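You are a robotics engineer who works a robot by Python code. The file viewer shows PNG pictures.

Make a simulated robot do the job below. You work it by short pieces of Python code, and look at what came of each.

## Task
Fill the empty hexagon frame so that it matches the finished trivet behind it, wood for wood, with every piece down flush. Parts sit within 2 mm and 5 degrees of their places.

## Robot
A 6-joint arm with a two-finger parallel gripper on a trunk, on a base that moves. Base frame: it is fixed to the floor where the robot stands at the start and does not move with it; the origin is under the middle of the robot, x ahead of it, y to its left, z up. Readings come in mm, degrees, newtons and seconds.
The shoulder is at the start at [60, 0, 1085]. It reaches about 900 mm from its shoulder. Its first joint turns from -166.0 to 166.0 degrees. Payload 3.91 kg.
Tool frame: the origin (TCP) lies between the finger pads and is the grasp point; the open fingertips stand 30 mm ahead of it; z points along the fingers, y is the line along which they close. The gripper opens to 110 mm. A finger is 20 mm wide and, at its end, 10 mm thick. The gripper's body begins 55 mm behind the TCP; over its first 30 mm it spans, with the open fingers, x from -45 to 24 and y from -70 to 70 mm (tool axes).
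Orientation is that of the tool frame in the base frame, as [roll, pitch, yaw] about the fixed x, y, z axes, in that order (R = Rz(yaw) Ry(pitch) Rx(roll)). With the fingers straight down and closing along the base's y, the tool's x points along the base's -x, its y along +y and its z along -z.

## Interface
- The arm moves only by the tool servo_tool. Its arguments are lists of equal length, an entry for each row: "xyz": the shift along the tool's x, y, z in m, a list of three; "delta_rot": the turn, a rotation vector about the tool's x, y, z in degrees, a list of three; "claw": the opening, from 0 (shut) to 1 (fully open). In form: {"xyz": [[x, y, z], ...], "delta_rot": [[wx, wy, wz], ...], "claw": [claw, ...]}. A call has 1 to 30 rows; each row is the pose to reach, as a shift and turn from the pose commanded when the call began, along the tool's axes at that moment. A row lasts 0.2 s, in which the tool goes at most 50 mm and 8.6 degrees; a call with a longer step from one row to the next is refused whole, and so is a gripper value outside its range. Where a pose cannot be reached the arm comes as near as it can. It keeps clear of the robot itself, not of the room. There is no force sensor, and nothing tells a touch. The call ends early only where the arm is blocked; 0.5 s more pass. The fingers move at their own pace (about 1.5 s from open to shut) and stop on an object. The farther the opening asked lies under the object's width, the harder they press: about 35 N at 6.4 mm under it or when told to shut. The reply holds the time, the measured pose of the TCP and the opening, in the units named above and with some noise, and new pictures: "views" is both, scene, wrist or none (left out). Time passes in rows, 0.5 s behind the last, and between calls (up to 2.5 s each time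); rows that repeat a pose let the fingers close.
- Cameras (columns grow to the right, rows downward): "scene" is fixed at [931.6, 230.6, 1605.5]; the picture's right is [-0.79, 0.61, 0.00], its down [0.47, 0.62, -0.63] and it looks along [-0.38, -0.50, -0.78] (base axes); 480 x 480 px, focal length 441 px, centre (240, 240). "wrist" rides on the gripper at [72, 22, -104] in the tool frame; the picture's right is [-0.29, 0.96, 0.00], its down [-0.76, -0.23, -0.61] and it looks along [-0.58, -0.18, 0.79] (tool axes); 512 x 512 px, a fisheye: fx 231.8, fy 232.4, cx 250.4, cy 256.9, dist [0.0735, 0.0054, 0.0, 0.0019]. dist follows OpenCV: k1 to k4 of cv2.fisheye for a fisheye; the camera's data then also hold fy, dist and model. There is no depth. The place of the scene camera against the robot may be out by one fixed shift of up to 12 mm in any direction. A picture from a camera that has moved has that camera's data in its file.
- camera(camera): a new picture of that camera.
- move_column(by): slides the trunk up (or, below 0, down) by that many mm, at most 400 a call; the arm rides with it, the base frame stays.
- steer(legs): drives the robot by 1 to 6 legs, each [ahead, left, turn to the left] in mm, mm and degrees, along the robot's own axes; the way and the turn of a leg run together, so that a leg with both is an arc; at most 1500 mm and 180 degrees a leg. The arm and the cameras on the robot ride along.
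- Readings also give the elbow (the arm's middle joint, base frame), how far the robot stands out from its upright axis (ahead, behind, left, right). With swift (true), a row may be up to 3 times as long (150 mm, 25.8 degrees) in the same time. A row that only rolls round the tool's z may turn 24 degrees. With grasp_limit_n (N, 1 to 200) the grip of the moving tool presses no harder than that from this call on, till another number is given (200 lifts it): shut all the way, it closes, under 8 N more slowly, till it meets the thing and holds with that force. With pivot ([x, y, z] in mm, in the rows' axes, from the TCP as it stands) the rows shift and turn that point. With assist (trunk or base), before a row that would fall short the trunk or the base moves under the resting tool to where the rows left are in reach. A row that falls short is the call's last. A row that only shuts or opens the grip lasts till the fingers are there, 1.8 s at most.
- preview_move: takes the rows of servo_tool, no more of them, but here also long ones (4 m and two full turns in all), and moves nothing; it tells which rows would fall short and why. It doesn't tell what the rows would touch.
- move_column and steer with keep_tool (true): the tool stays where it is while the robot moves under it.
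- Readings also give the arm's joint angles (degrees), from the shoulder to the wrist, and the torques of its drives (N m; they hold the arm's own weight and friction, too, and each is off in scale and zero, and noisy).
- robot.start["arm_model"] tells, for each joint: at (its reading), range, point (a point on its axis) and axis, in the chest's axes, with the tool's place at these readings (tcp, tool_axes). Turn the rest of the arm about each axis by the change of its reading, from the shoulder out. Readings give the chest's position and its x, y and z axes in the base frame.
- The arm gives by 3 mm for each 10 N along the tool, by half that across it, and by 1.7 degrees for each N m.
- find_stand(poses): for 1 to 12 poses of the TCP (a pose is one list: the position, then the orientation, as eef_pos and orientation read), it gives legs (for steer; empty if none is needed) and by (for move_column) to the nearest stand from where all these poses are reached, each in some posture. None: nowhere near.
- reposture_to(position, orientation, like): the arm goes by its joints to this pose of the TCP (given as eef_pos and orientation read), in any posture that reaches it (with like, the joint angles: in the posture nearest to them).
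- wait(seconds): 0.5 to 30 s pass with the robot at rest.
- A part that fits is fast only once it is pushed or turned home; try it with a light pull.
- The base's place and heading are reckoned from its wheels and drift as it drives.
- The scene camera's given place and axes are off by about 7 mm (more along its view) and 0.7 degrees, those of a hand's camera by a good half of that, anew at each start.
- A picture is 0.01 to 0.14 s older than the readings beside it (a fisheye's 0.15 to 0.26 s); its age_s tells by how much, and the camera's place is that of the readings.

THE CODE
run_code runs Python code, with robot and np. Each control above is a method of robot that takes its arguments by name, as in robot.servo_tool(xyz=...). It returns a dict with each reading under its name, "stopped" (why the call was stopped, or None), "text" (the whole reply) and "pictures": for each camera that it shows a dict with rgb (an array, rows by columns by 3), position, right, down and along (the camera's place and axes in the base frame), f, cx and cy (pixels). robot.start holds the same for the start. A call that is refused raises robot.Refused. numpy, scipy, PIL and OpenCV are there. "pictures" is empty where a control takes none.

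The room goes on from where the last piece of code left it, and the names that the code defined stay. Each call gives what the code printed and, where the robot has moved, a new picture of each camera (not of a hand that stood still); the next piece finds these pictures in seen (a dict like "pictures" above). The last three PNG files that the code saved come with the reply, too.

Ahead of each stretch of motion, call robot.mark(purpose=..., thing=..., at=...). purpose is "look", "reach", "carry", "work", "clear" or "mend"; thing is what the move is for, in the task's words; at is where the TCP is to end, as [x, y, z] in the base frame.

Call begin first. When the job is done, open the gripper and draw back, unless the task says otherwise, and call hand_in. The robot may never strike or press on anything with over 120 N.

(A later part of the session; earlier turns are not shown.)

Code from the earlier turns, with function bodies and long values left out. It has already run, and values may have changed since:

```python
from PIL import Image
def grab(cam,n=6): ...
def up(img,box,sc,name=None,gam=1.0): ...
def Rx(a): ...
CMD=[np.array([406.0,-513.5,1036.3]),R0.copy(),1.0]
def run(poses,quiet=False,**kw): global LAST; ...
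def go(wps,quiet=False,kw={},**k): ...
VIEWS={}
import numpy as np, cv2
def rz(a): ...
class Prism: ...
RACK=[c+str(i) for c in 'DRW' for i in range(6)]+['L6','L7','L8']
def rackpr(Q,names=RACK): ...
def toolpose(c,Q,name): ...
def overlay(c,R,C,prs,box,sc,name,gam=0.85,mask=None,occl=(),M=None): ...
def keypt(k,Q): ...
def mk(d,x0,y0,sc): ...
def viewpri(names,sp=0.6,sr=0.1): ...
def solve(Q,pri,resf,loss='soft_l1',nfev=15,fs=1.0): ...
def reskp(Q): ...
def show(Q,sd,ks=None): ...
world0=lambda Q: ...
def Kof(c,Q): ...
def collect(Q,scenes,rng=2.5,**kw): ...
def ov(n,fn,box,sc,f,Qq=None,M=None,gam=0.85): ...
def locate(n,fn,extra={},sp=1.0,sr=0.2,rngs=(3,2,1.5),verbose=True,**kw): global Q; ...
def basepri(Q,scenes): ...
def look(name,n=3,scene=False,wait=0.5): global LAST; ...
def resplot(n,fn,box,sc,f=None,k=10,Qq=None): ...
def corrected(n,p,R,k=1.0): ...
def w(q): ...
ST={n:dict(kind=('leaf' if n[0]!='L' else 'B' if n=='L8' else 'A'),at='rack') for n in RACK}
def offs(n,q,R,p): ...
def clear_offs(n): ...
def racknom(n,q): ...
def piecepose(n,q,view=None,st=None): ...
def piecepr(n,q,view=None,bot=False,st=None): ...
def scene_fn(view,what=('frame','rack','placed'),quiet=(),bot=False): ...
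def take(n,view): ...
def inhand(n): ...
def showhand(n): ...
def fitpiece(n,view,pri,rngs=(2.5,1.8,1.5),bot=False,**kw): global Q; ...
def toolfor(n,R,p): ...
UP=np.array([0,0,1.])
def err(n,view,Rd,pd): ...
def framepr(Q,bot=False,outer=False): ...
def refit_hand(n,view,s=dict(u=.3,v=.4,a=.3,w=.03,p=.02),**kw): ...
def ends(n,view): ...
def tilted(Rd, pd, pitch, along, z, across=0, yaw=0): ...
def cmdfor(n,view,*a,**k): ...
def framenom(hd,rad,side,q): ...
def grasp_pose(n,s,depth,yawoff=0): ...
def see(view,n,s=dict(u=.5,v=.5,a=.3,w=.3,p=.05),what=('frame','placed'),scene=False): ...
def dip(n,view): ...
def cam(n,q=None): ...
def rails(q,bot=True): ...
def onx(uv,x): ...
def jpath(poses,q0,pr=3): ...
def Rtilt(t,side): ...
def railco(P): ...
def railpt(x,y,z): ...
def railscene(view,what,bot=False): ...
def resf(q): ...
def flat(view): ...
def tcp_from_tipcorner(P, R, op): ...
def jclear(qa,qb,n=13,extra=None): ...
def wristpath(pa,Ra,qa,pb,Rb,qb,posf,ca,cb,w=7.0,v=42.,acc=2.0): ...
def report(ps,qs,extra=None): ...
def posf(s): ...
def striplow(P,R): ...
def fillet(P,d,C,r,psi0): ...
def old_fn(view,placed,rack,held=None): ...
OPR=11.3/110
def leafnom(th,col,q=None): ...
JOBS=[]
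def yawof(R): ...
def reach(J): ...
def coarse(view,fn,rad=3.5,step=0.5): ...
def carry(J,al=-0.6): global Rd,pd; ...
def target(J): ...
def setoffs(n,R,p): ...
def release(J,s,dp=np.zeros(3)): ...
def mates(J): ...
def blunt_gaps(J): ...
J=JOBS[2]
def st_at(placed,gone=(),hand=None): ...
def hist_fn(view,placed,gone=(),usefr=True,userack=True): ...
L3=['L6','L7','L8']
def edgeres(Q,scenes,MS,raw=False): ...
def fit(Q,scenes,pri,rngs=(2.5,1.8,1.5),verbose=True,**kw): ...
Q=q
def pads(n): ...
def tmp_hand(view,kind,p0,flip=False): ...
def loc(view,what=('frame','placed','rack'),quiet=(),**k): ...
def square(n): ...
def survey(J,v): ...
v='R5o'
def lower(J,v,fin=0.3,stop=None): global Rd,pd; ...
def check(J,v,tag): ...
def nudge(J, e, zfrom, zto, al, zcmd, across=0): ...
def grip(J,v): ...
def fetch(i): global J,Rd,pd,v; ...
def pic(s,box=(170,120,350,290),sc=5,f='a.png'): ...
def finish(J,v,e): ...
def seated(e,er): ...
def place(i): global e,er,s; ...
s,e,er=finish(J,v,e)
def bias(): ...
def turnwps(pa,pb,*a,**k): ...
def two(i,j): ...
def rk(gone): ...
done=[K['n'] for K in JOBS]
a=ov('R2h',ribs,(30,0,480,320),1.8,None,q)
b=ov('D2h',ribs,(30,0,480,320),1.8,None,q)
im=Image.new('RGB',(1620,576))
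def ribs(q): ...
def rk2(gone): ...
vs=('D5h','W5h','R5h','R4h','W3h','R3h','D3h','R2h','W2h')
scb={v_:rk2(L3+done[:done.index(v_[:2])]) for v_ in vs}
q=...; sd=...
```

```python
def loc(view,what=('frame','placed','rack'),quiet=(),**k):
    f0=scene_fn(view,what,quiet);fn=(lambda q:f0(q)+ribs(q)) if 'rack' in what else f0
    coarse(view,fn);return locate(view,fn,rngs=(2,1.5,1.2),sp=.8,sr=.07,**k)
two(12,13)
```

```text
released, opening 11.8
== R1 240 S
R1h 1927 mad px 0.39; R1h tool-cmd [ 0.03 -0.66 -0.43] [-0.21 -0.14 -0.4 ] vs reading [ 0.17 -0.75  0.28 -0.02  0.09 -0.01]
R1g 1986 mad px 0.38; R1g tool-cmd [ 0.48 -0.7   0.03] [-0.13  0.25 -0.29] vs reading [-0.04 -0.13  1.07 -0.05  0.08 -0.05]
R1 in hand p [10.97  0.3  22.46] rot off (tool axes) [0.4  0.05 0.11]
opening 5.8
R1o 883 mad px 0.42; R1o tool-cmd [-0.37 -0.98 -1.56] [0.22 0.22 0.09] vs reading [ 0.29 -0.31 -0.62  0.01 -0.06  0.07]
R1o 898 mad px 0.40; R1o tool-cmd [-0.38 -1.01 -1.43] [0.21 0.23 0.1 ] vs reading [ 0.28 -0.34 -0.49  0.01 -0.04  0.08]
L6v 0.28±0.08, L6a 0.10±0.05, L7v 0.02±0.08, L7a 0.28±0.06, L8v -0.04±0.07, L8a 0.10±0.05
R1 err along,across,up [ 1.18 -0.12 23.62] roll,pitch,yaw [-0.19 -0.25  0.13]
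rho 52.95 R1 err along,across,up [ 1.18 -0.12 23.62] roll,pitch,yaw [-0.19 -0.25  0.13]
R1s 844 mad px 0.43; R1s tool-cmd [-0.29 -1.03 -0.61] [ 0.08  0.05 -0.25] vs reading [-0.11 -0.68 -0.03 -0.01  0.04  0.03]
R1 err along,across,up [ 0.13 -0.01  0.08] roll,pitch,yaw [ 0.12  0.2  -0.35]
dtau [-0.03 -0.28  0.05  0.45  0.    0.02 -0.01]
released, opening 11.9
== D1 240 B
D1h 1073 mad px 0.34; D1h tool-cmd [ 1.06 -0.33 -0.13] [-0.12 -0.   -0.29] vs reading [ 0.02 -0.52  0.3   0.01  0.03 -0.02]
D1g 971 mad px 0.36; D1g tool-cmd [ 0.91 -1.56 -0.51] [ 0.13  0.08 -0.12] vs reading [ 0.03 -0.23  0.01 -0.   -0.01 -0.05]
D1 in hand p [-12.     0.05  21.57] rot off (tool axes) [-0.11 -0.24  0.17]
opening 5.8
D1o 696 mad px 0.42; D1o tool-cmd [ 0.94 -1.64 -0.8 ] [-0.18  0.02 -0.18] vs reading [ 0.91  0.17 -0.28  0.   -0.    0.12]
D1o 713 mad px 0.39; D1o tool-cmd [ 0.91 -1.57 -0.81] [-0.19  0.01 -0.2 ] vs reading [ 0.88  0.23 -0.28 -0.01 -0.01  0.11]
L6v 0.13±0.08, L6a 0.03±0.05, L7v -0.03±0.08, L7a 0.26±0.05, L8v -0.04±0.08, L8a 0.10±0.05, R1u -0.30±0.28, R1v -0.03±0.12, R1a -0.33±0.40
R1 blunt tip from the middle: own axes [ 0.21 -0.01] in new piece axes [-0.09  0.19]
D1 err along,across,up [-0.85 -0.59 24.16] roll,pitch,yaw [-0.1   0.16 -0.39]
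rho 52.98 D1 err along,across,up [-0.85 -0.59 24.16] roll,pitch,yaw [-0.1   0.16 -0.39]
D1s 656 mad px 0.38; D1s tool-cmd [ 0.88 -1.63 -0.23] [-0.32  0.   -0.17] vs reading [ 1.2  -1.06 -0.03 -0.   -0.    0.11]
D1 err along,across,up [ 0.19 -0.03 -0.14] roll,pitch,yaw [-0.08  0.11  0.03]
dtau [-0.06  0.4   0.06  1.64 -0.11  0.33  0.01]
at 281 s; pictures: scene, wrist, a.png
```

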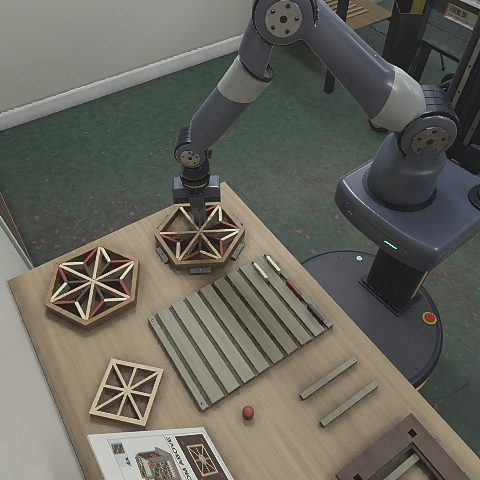

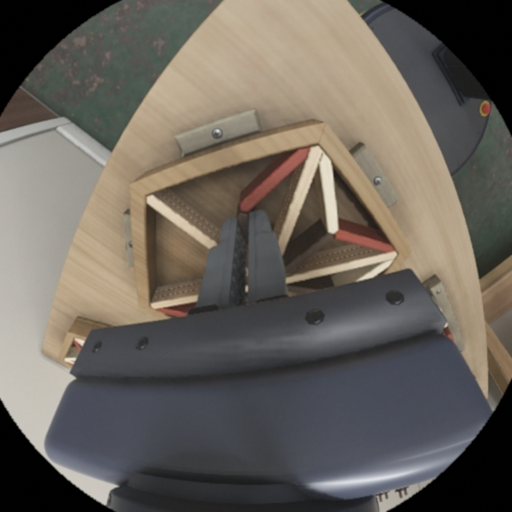

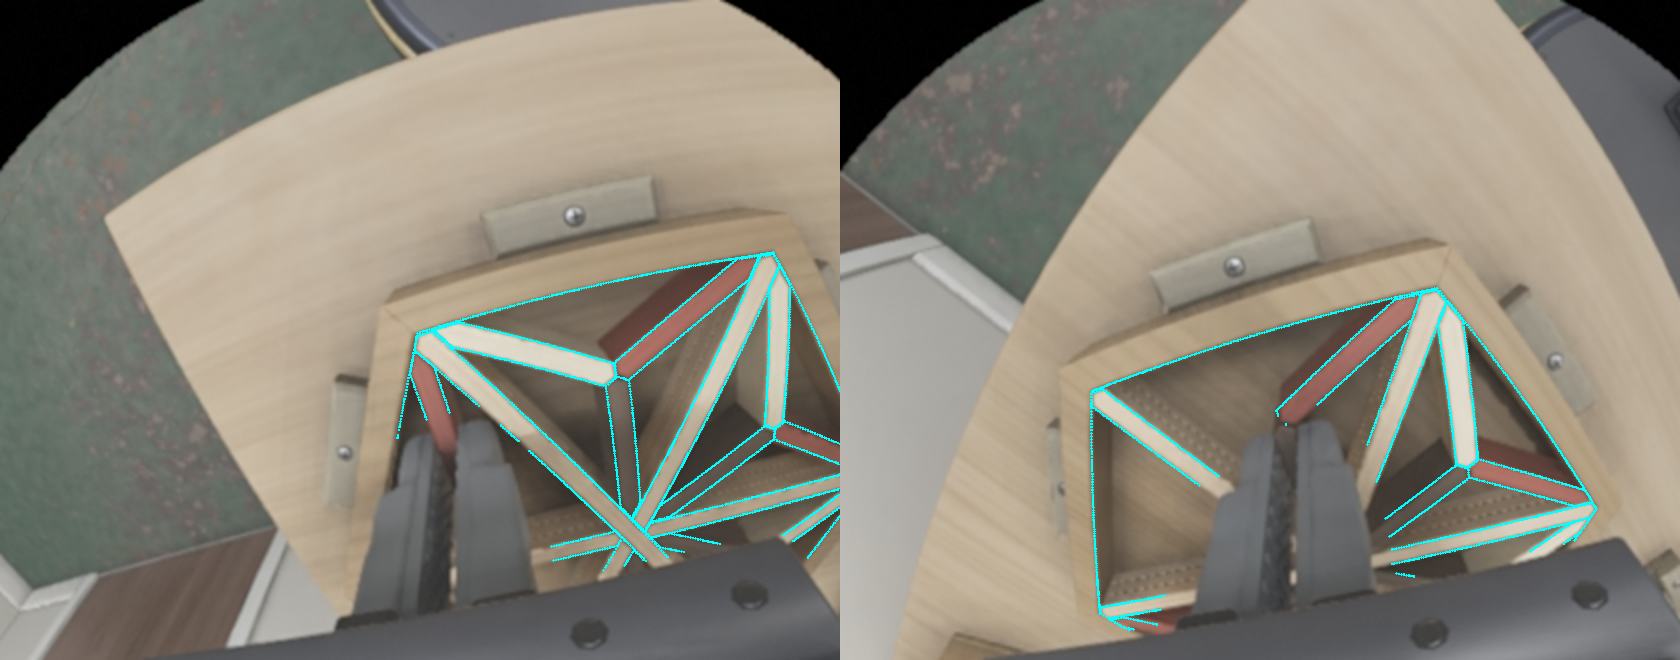

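```python
two(14,15)
```

```text
released, opening 11.5
== W1 240 S
W1h 1417 mad px 0.39; W1h tool-cmd [ 0.95 -1.3   0.78] [-0.06  0.06 -0.17] vs reading [-0.22 -0.59  0.48 -0.06  0.14  0.02]
W1g 1286 mad px 0.41; W1g tool-cmd [ 0.61 -1.2   0.59] [-0.18  0.2  -0.38] vs reading [-0.79 -0.13  0.47 -0.05  0.09 -0.01]
W1 in hand p [10.98 -0.46 21.83] rot off (tool axes) [ 0.13 -0.13 -0.2 ]
opening 5.8
W1o 590 mad px 0.39; W1o tool-cmd [ 1.   -1.09 -0.98] [ 0.04 -0.25 -0.37] vs reading [ 0.53 -0.69 -0.85 -0.02  0.02 -0.1 ]
W1o 597 mad px 0.38; W1o tool-cmd [ 1.02 -1.12 -0.9 ] [ 0.03 -0.25 -0.36] vs reading [ 0.55 -0.71 -0.76 -0.03  0.01 -0.09]
L6v 0.07±0.09, L6a 0.06±0.06, L7v -0.01±0.09, L7a 0.27±0.05, L8v 0.08±0.09, L8a 0.14±0.06, R1u -0.30±0.30, R1v 0.05±0.20, R1a -0.29±0.56, D1u 0.13±0.30, D1v -0.19±0.40, D1a 0.22±0.60
R1 blunt tip from the middle: own axes [0.23 0.07] in new piece axes [-0.05 -0.23]
D1 blunt tip from the middle: own axes [ 0.41 -0.04] in new piece axes [-0.17  0.37]
W1 err along,across,up [-0.19  0.2  24.12] roll,pitch,yaw [ 0.24 -0.08 -0.52]
rho 53.29 W1 err along,across,up [-0.19  0.2  24.12] roll,pitch,yaw [ 0.24 -0.08 -0.52]
W1s 532 mad px 0.40; W1s tool-cmd [ 1.9 -1.5  3. ] [ 0.    0.05 -0.19] vs reading [ 1.33  0.23  2.52 -0.   -0.09 -0.02]
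W1 err along,across,up [ 0.44  0.55 17.37] roll,pitch,yaw [-0.29  0.11  0.16]
dtau [ 0.6  -0.15  0.08 -0.11  0.    0.03 -0.04]
Traceback (most recent call last):
  File "code90", line 1, in <module>
    two(14,15)
    ~~~^^^^^^^
  File "code86", line 4, in two
    place(i);a=pic(s,(20,0,440,330),2,None);release(J,s)
    ~~~~~^^^
  File "code84", line 13, in place
    s,e,er=lower(J,v,stop=13.5);assert e[2]<15.3,'resistance';s,e,er=finish(J,v,e)
                                       ^^^^^^^^^
AssertionError: resistance
at 292 s; pictures: scene, wrist
```

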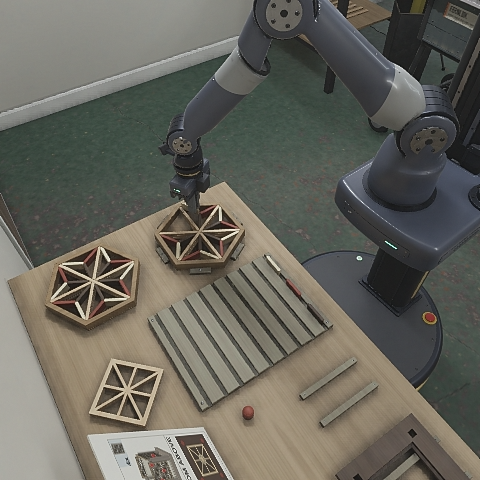

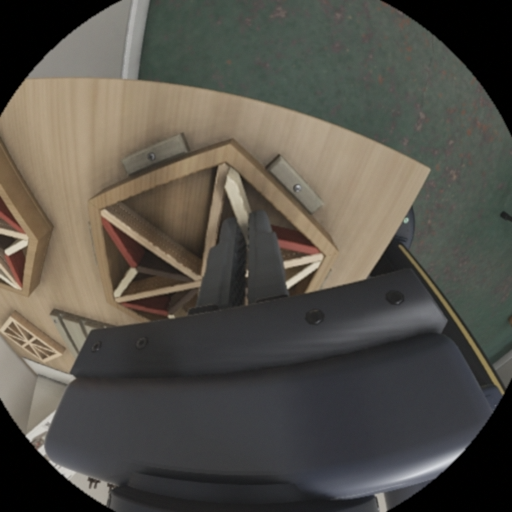

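```python
s,e,er=check(J,v,'t');pic(s)
```

```text
W1t 574 mad px 0.45; W1t tool-cmd [ 1.26 -0.94 -1.06] [-0.03  0.12 -0.26] vs reading [ 0.38 -0.04 -0.57 -0.   -0.07 -0.03]
W1 err along,across,up [-0.35  0.17 13.32] roll,pitch,yaw [-0.36  0.11  0.1 ]
dtau [-0.16 -0.52 -0.01  0.37 -0.03 -0.01  0.03]
at 292 s; pictures: scene, wrist, a.png
```

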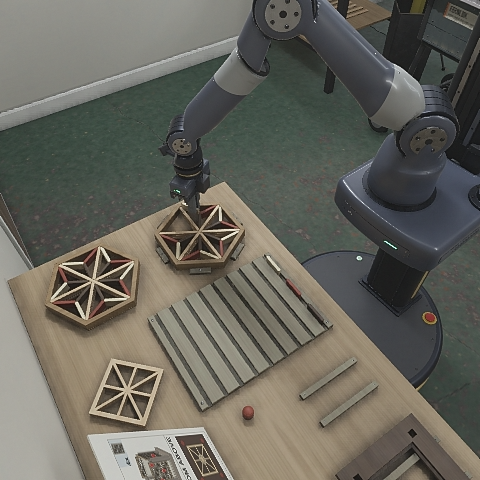

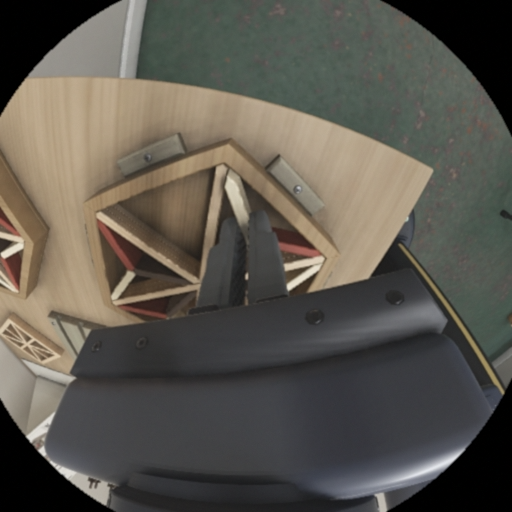

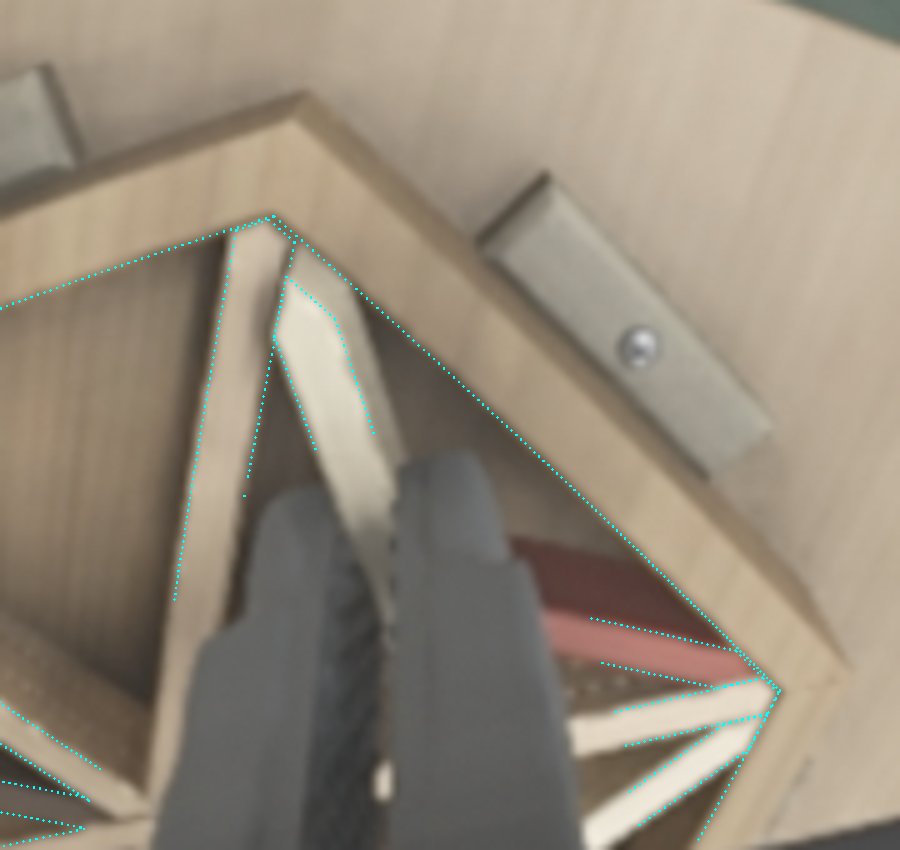

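```python
s,e,er=finish(J,v,e);seated(e,er)
two(15,16)
```

```text
W1u 526 mad px 0.34; W1u tool-cmd [ 0.76 -0.73 -0.24] [-0.03  0.13 -0.24] vs reading [ 0.94  0.73 -0.39 -0.02 -0.08 -0.04]
W1 err along,across,up [-0.55 -0.27 -0.08] roll,pitch,yaw [-0.37  0.11  0.12]
dtau [-0.01 -0.36  0.14  0.34 -0.01 -0.01  0.  ]
released, opening 11.6
== D0 300 S
D0h 1721 mad px 0.37; D0h tool-cmd [ 0.33 -1.44  0.39] [-0.4   0.12 -0.28] vs reading [-0.78 -0.21 -0.09  0.01  0.07 -0.01]
D0g 1638 mad px 0.38; D0g tool-cmd [ 0.64 -1.32  0.04] [-0.14  0.34 -0.03] vs reading [-0.26 -0.41  0.01 -0.02  0.11 -0.02]
D0 in hand p [11.18  0.24 21.6 ] rot off (tool axes) [0.23 0.24 0.25]
opening 5.7
D0o 1712 mad px 0.43; D0o tool-cmd [-0.08 -0.41 -0.32] [0.24 0.19 0.33] vs reading [ 0.57  0.91  0.48  0.14 -0.17  0.28]
D0o 1752 mad px 0.37; D0o tool-cmd [-0.01 -0.39 -0.34] [0.22 0.22 0.32] vs reading [ 0.64  0.93  0.47  0.13 -0.14  0.27]
L6v 0.04±0.05, L6a 0.10±0.04, L7v 0.21±0.06, L7a 0.23±0.05, L8v 0.11±0.05, L8a 0.11±0.04
D0 err along,across,up [ 0.73  0.86 24.72] roll,pitch,yaw [ 0.1  -0.3   0.09]
rho 52.99 D0 err along,across,up [ 0.73  0.86 24.72] roll,pitch,yaw [ 0.1  -0.3   0.09]
D0s 1798 mad px 0.39; D0s tool-cmd [ 0.34 -0.48  0.27] [ 0.23  0.03 -0.1 ] vs reading [-0.3  -0.25  1.03  0.12 -0.11  0.3 ]
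D0 err along,across,up [ 0.04 -0.41 -0.11] roll,pitch,yaw [-0.17  0.08 -0.42]
dtau [-0.41  0.63 -0.09  1.29  0.08  0.22  0.01]
released, opening 11.8
== W0 300 B
W0h 1554 mad px 0.36; W0h tool-cmd [ 0.16 -0.14  0.19] [0.19 0.46 0.05] vs reading [-0.25 -0.74 -0.36  0.05  0.04  0.11]
W0g 1534 mad px 0.40; W0g tool-cmd [0.25 0.26 0.65] [ 0.15 -0.    0.15] vs reading [-0.27  0.58  0.32  0.03 -0.01  0.15]
W0 in hand p [-13.56  -0.28  22.45] rot off (tool axes) [0.46 0.   0.1 ]
opening 5.8
W0o 1700 mad px 0.31; W0o tool-cmd [ 0.65 -0.92 -0.39] [ 0.19  0.15 -0.25] vs reading [ 0.43 -0.52 -0.31  0.09 -0.15  0.15]
W0o 1744 mad px 0.31; W0o tool-cmd [ 0.67 -0.89 -0.36] [ 0.18  0.16 -0.24] vs reading [ 0.44 -0.49 -0.27  0.08 -0.14  0.16]
L6v 0.03±0.05, L6a 0.10±0.04, L7v 0.22±0.05, L7a 0.27±0.04, L8v 0.14±0.05, L8a 0.10±0.04, D0u -0.05±0.29, D0v -0.72±0.11, D0a -0.21±0.39
D0 blunt tip from the middle: own axes [ 0.24 -0.17] in new piece axes [0.02 0.29]
W0 err along,across,up [-0.72 -0.21 24.6 ] roll,pitch,yaw [ 0.16  0.17 -0.22]
rho 52.97 W0 err along,across,up [-0.72 -0.21 24.6 ] roll,pitch,yaw [ 0.16  0.17 -0.22]
W0s 1723 mad px 0.36; W0s tool-cmd [-0.19 -0.89  0.1 ] [0.01 0.08 0.02] vs reading [-0.08  0.14  0.29  0.   -0.08  0.21]
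W0 err along,across,up [-0.52 -0.07 -0.22] roll,pitch,yaw [-0.16 -0.09  0.26]
dtau [ 0.23 -0.01 -0.05  0.23  0.01 -0.04 -0.02]
at 322 s; pictures: scene, wrist, a.png
```

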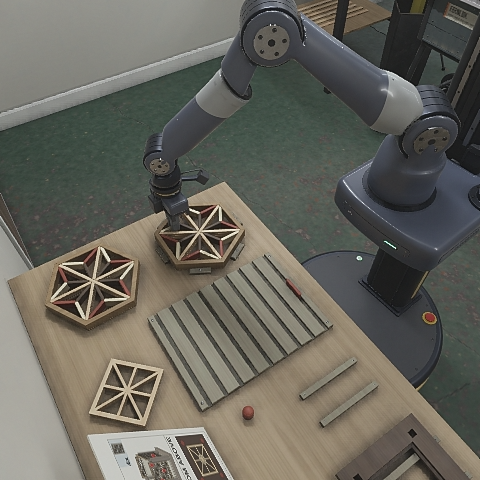

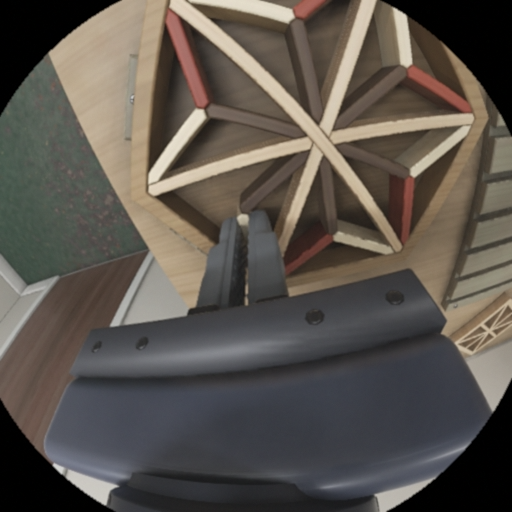

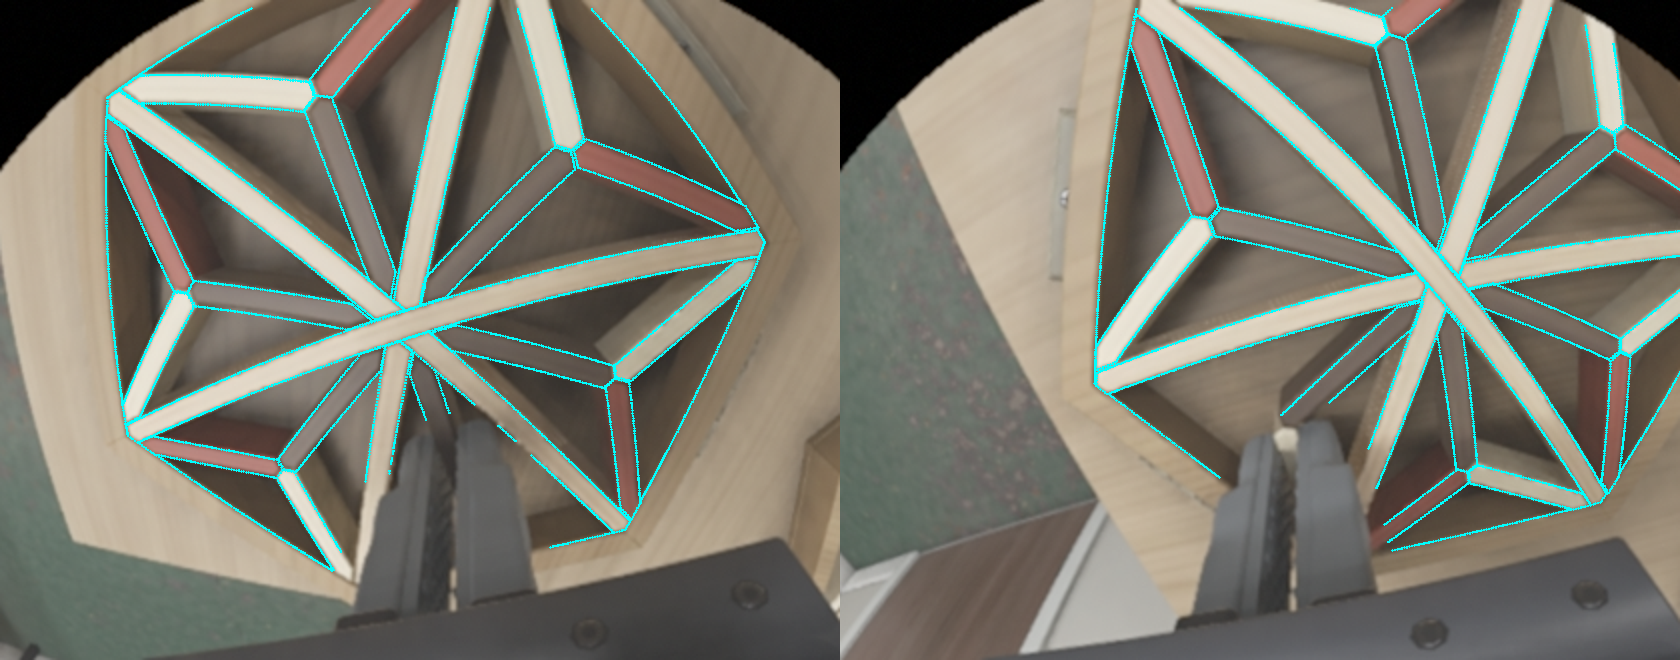

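```python
placedL=[K['n'] for K in JOBS if ST[K['n']]['at']=='frame']
ex={m+k:(Q.get(m+k,0),sg) for m in placedL for k,sg in(('u',.25),('v',.3),('a',.4))};ex.update({n_+k:(Q.get(n_+k,0),sg) for n_ in L3 for k,sg in(('v',.1),('a',.06))})
locate(s,scene_fn(s,('frame','placed')),ex,rngs=(1.5,1.2),sp=.8,sr=.07,verbose=False);Rd,pd,rho=target(J);e,er=err(J['n'],s,Rd,pd)
d=Rd[:,0]*np.clip(0.25-e[0],0,.8)
robot.mark(purpose="carry",thing="pale short piece into its corner",at=(CMD[0]+d).tolist())
run([(CMD[0]+d+UP*.2,CMD[1],0)],quiet=True)
s,e,er=check(J,v,'t');release(J,s)
fetch(17);pic(v,(130,110,430,330),4)
```

```text
W0 err along,across,up [-0.49 -0.06 -0.29] roll,pitch,yaw [-0.15 -0.06  0.26]
W0t 1818 mad px 0.26; W0t tool-cmd [-0.37 -0.97  0.11] [0.07 0.11 0.05] vs reading [0.41 0.58 0.08 0.03 0.01 0.17]
W0 err along,across,up [ 0.03 -0.17 -0.02] roll,pitch,yaw [-0.1  -0.06  0.29]
dtau [ 0.19 -0.44  0.07 -0.3   0.02 -0.22 -0.04]
released, opening 11.8
== R0 300 S
R0h 1773 mad px 0.38; R0h tool-cmd [ 0.06 -2.47  0.39] [-0.21  0.23 -0.32] vs reading [-0.54  0.46  0.15  0.05  0.03 -0.06]
R0g 1663 mad px 0.42; R0g tool-cmd [-0.38 -1.84  0.39] [-0.04  0.21 -0.17] vs reading [-0.02 -0.22 -0.31 -0.01  0.02  0.01]
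R0 in hand p [11.62 -0.47 21.97] rot off (tool axes) [-0.    0.18  0.15]
opening 5.8
R0o 910 mad px 0.32; R0o tool-cmd [ 0.6  -1.74 -0.49] [-0.13 -0.15  0.17] vs reading [ 0.61  0.01 -0.66 -0.   -0.01  0.15]
R0o 931 mad px 0.32; R0o tool-cmd [ 0.59 -1.73 -0.52] [-0.13 -0.15  0.16] vs reading [ 0.6   0.01 -0.69  0.   -0.01  0.15]
L6v 0.05±0.07, L6a 0.09±0.05, L7v 0.13±0.07, L7a 0.20±0.05, L8v 0.24±0.08, L8a 0.09±0.06, D0u -0.05±0.30, D0v -0.12±0.24, D0a -0.30±0.58, W0u 0.37±0.30, W0v 0.09±0.40, W0a 0.27±0.60
D0 blunt tip from the middle: own axes [0.17 0.43] in new piece axes [ 0.28 -0.36]
W0 blunt tip from the middle: own axes [ 0.34 -0.3 ] in new piece axes [0.09 0.45]
R0 err along,across,up [ 0.55  0.58 24.49] roll,pitch,yaw [ 0.2  -0.02  0.07]
at 335 s; pictures: scene, wrist, a.png
```

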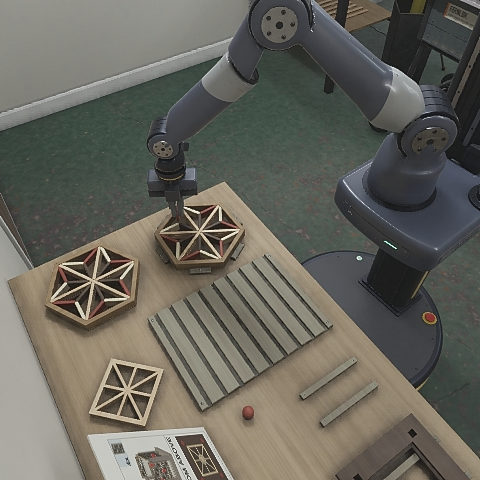

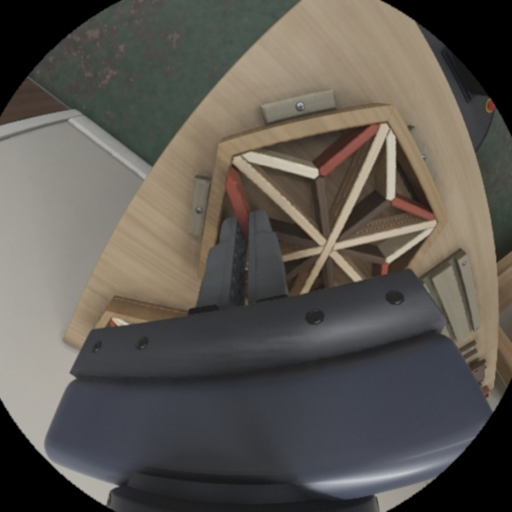

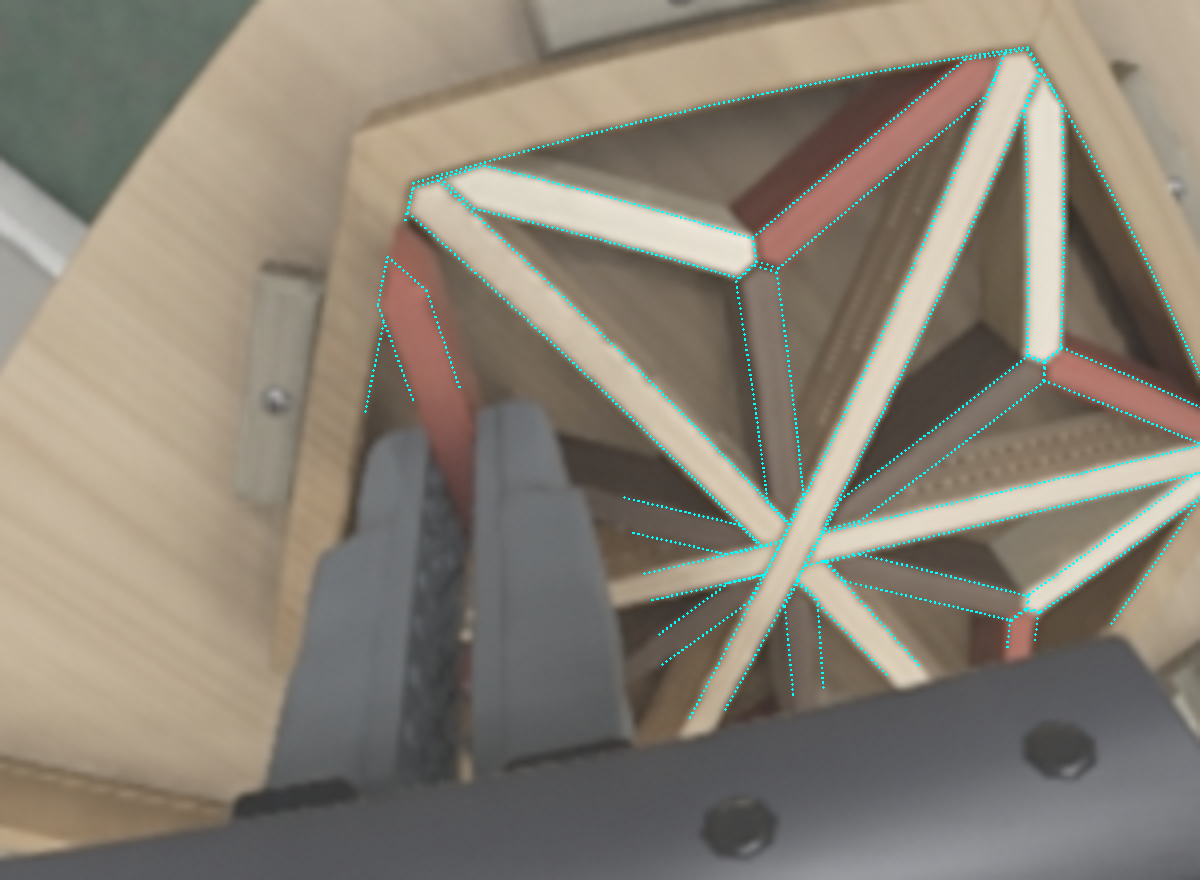

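```python
s,e,er=lower(J,v,stop=13.5)
if e[2]>=15.3:s,e,er=check(J,v,'t')
if e[2]<15.3:s,e,er=finish(J,v,e);seated(e,er)
pic(s,(130,110,430,330),4)
```

```text
rho 52.99 R0 err along,across,up [ 0.55  0.58 24.49] roll,pitch,yaw [ 0.2  -0.02  0.07]
R0s 936 mad px 0.38; R0s tool-cmd [ 0.92 -1.49 -0.1 ] [ 0.11  0.16 -0.22] vs reading [ 1.35 -0.08 -0.14 -0.02  0.    0.13]
R0 err along,across,up [-0.65 -0.09 13.91] roll,pitch,yaw [-0.39  0.02 -0.39]
dtau [ 0.15 -0.36 -0.09  0.07  0.01  0.09 -0.01]
R0u 922 mad px 0.43; R0u tool-cmd [ 1.26 -1.07  0.23] [ 0.11  0.15 -0.24] vs reading [ 1.4  -0.73  0.62 -0.04  0.02  0.14]
R0 err along,across,up [-0.9  -0.   -0.57] roll,pitch,yaw [-0.39  0.02 -0.4 ]
dtau [ 0.1   0.4   0.    0.57  0.1   0.11 -0.04]
at 338 s; pictures: scene, wrist, a.png
```

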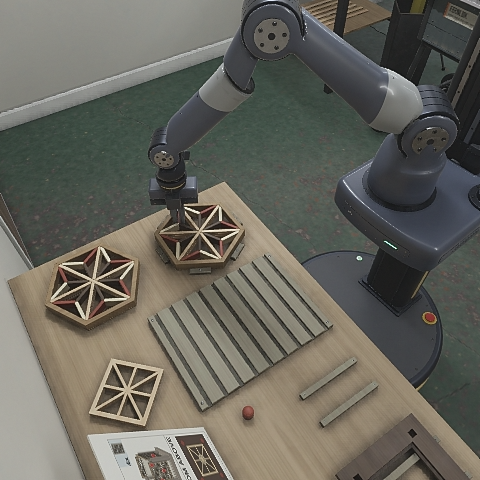

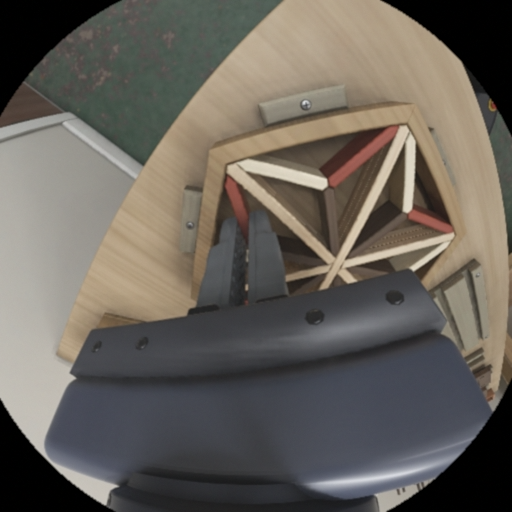

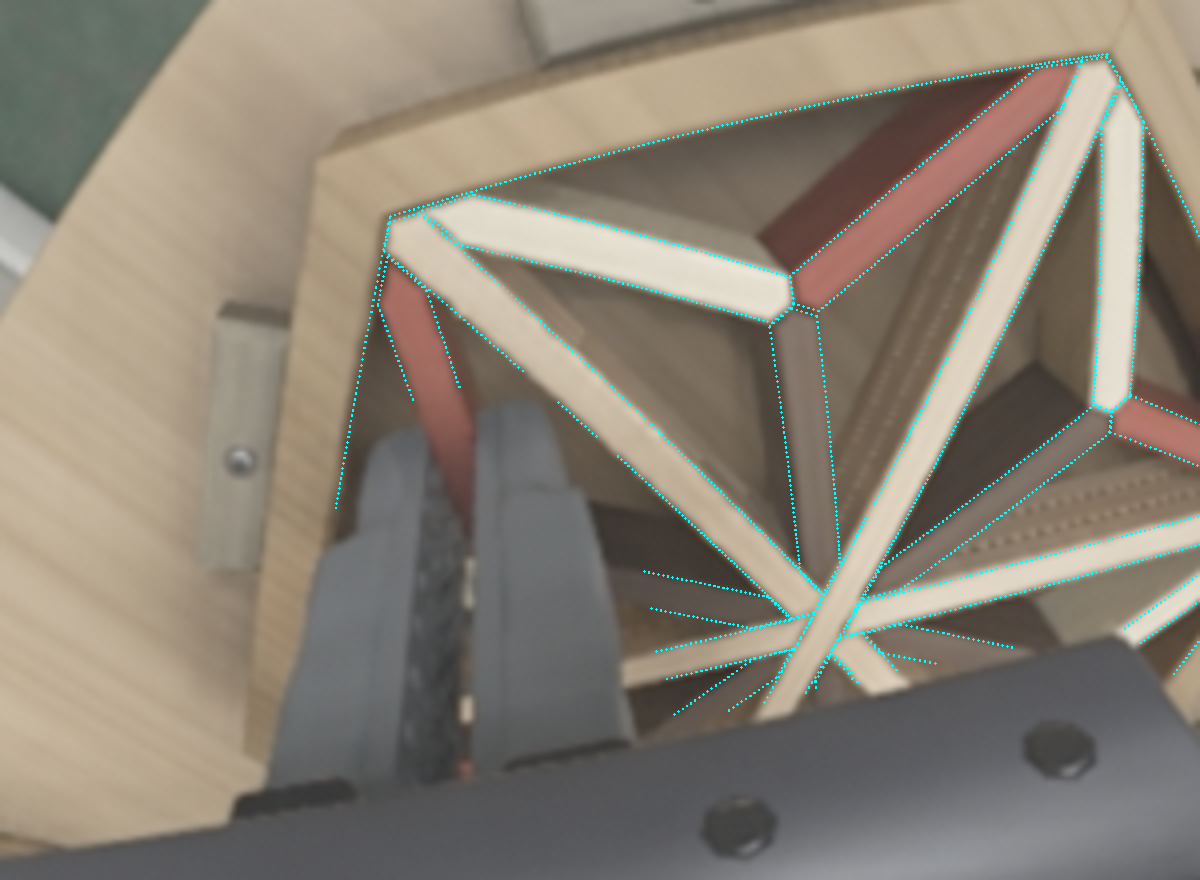

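```python
release(J,s)
pz=np.array([640.,-348,872])
robot.mark(purpose="clear",thing="finished hexagon trivet",at=pz.tolist())
go([(CMD[0]+UP*32,CMD[1],OPR,15),(pz,CMD[1],1.0,25)],blend=10,quiet=True)
c=look('Z1',wait=1.0,scene=True);print(c['read']['opening']);loc('Z1',('frame','placed'))
up(c['rgb'],(90,0,400,290),4.3,'a.png',0.85)
```

```text
released, opening 11.7
109.6
Z1 1698 mad px 0.37; Z1 tool-cmd [ 0.39 -0.78  0.57] [-0.2   0.4  -0.09] vs reading [ 0.34 -0.27  0.08  0.02  0.05  0.35]
at 341 s; pictures: scene, wrist, a.png
```

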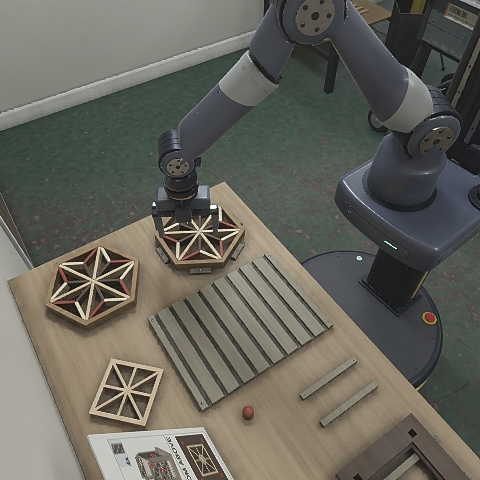

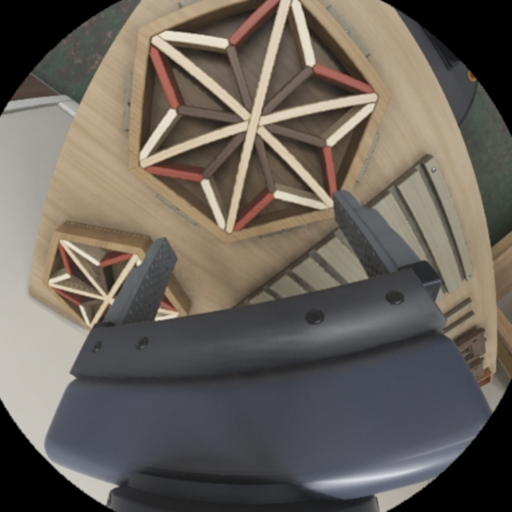

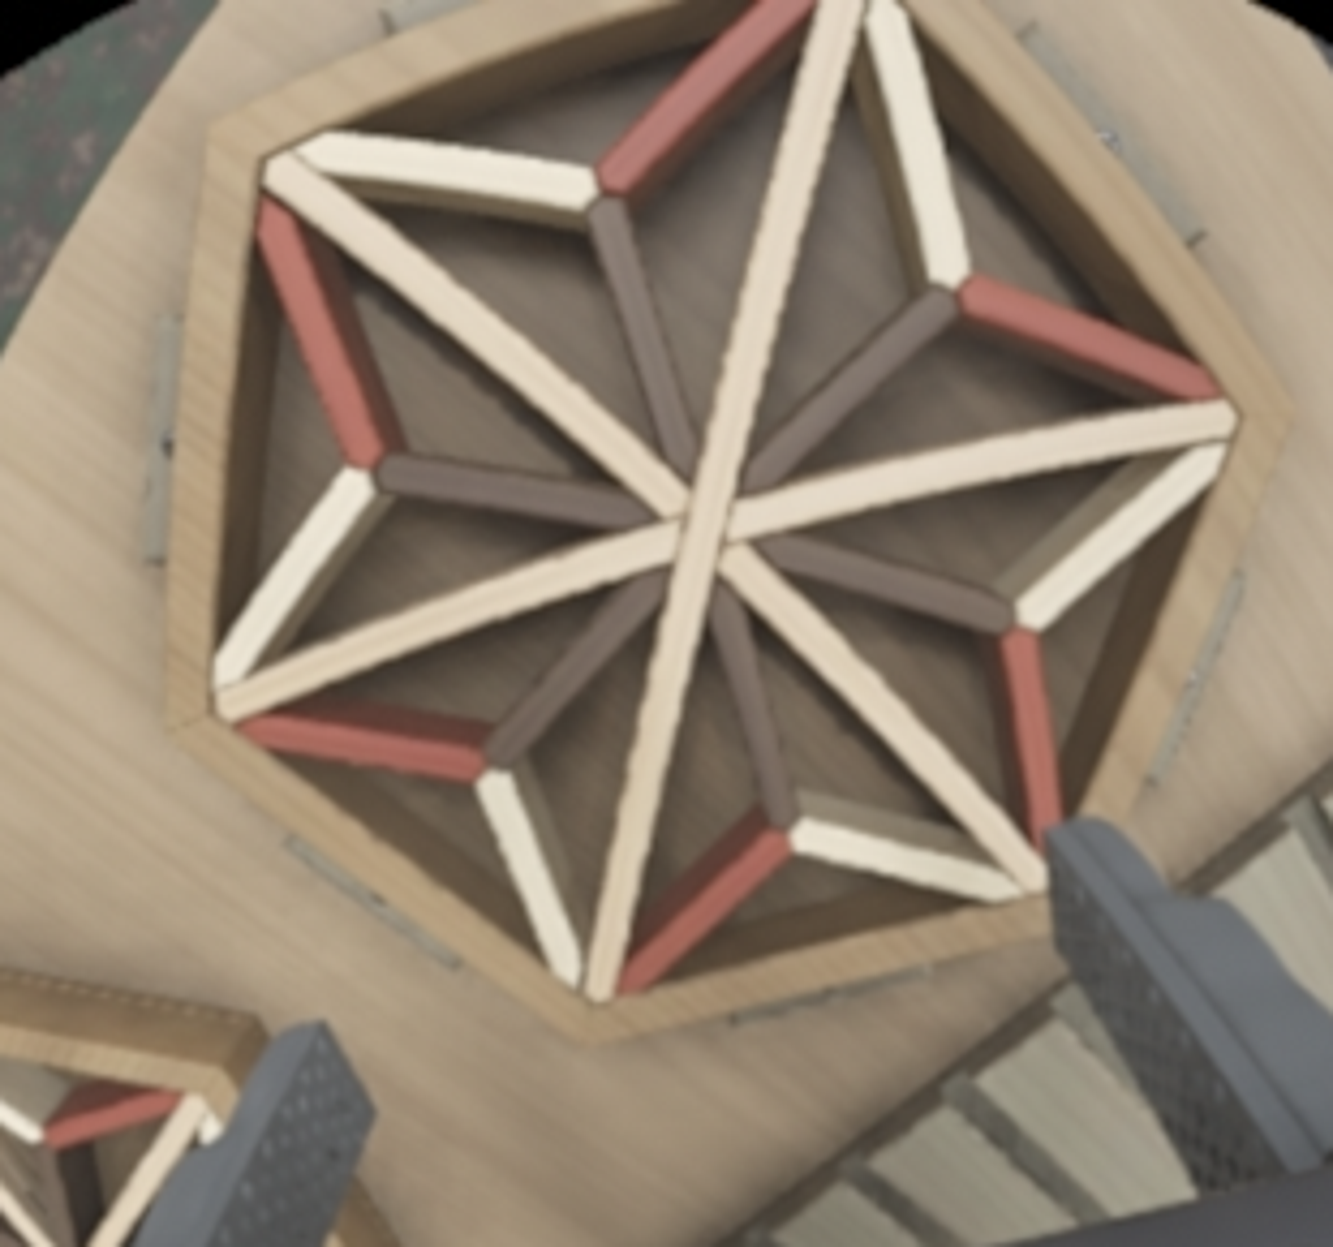

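```python
pz=np.array([535.,-450,945])
robot.mark(purpose="clear",thing="finished hexagon trivet",at=pz.tolist())
go([(pz,CMD[1],1.0)],v=30,quiet=True)
c=look('Z2',wait=1.0);loc('Z2',('frame','placed'))
SF=grab('scene',8);del SF['all'];VIEWS['SF']=SF
allp=L3+[K['n'] for K in JOBS]
fn=scene_fn('Z1',('frame','placed'))
q=dict(Q)
for n_ in allp:
    for k in'uvwap':q[n_+k]=0.
pri={n_+k:(0,sg) for n_ in allp for k,sg in(('u',1),('v',1),('w',2),('a',2))}
pri.update(viewpri(['Z1','Z2','R0o','W0t'],.8,.2));pri.update(sx=(Q['sx'],3),sy=(Q['sy'],3))
def hide(view,names):
    def f(q):
        out=framepr(q)
        for n_ in allp:
            prs=piecepr(n_,q)
            if n_ in names:
                for p in prs:p.top=[]
            out+=prs
        return out
    return f
scz={'Z1':fn,'Z2':fn,'R0o':hide('R0o',['R0']),'W0t':hide('W0t',['R0','W0','D0'])}
pri.pop('sx');pri.pop('sy')
q,sd,M=fit(q,scz,pri,rngs=(1.8,1.3),sep=2.0)
for n_ in allp:print(n_,' '.join('%s %+.2f±%.2f'%(k,q[n_+k],sd[n_+k]) for k in'uvwa'))
up(SF['rgb'],(35,190,255,340),6.5,'a.png',0.85)
up(c['rgb'],(150,130,350,310),6,'b.png',0.85)
```

```text
Z2 944 mad px 0.29; Z2 tool-cmd [ 1.52 -0.57  0.52] [-0.11  0.11 -0.18] vs reading [ 1.35 -0.36  0.67 -0.03 -0.03  0.1 ]
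Z1 1760 mad px 0.27; Z2 984 mad px 0.26; R0o 961 mad px 0.28; W0t 1850 mad px 0.25; 
L6 u -0.09±0.62 v -0.19±0.09 w +0.05±0.26 a +0.02±0.07
L7 u +0.02±0.58 v -0.23±0.11 w +0.35±0.37 a +0.01±0.07
L8 u -0.06±0.56 v +0.19±0.11 w +0.14±0.24 a +0.06±0.08
D5 u +0.28±0.44 v +0.10±0.17 w +0.38±0.49 a +0.55±0.40
W5 u -0.23±0.70 v +0.14±0.30 w +0.13±0.66 a -0.26±0.39
R5 u +0.37±0.85 v +0.30±0.30 w -0.29±0.52 a +0.43±0.49
W4 u -0.07±0.54 v +0.13±0.29 w +0.02±0.43 a -0.28±0.37
R4 u +0.16±0.82 v +0.20±0.32 w +0.23±0.54 a +0.36±0.43
D4 u +0.03±0.72 v -0.75±0.14 w +0.35±1.06 a +0.29±0.41
W3 u -0.24±0.70 v -0.27±0.24 w -0.21±0.37 a -0.03±0.38
R3 u +0.14±0.98 v -0.04±0.30 w -0.22±0.87 a +0.98±0.34
D3 u +0.81±0.48 v +0.25±0.18 w -0.51±0.49 a +0.23±0.28
R2 u -0.01±1.00 v -0.02±0.12 w -0.40±0.41 a -0.36±0.37
D2 u +0.15±0.24 v -0.37±0.14 w +1.52±0.31 a -0.19±0.28
W2 u -0.38±0.53 v +0.17±0.19 w +0.99±0.47 a -0.39±0.23
R1 u +0.10±0.28 v -0.25±0.10 w -0.03±0.24 a -0.67±0.23
D1 u -0.47±0.31 v +0.15±0.10 w +2.88±0.55 a -0.79±0.27
W1 u -0.52±0.26 v -0.16±0.09 w -0.25±0.27 a +0.17±0.20
D0 u -0.00±1.00 v +0.24±0.18 w +0.42±0.55 a +0.45±0.52
W0 u +0.01±1.00 v +0.44±0.16 w +0.02±0.60 a -0.35±0.46
R0 u +0.00±1.00 v -0.03±0.48 w -0.85±1.62 a +0.45±0.47
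at 344 s; pictures: scene, wrist, a.png, b.png
```

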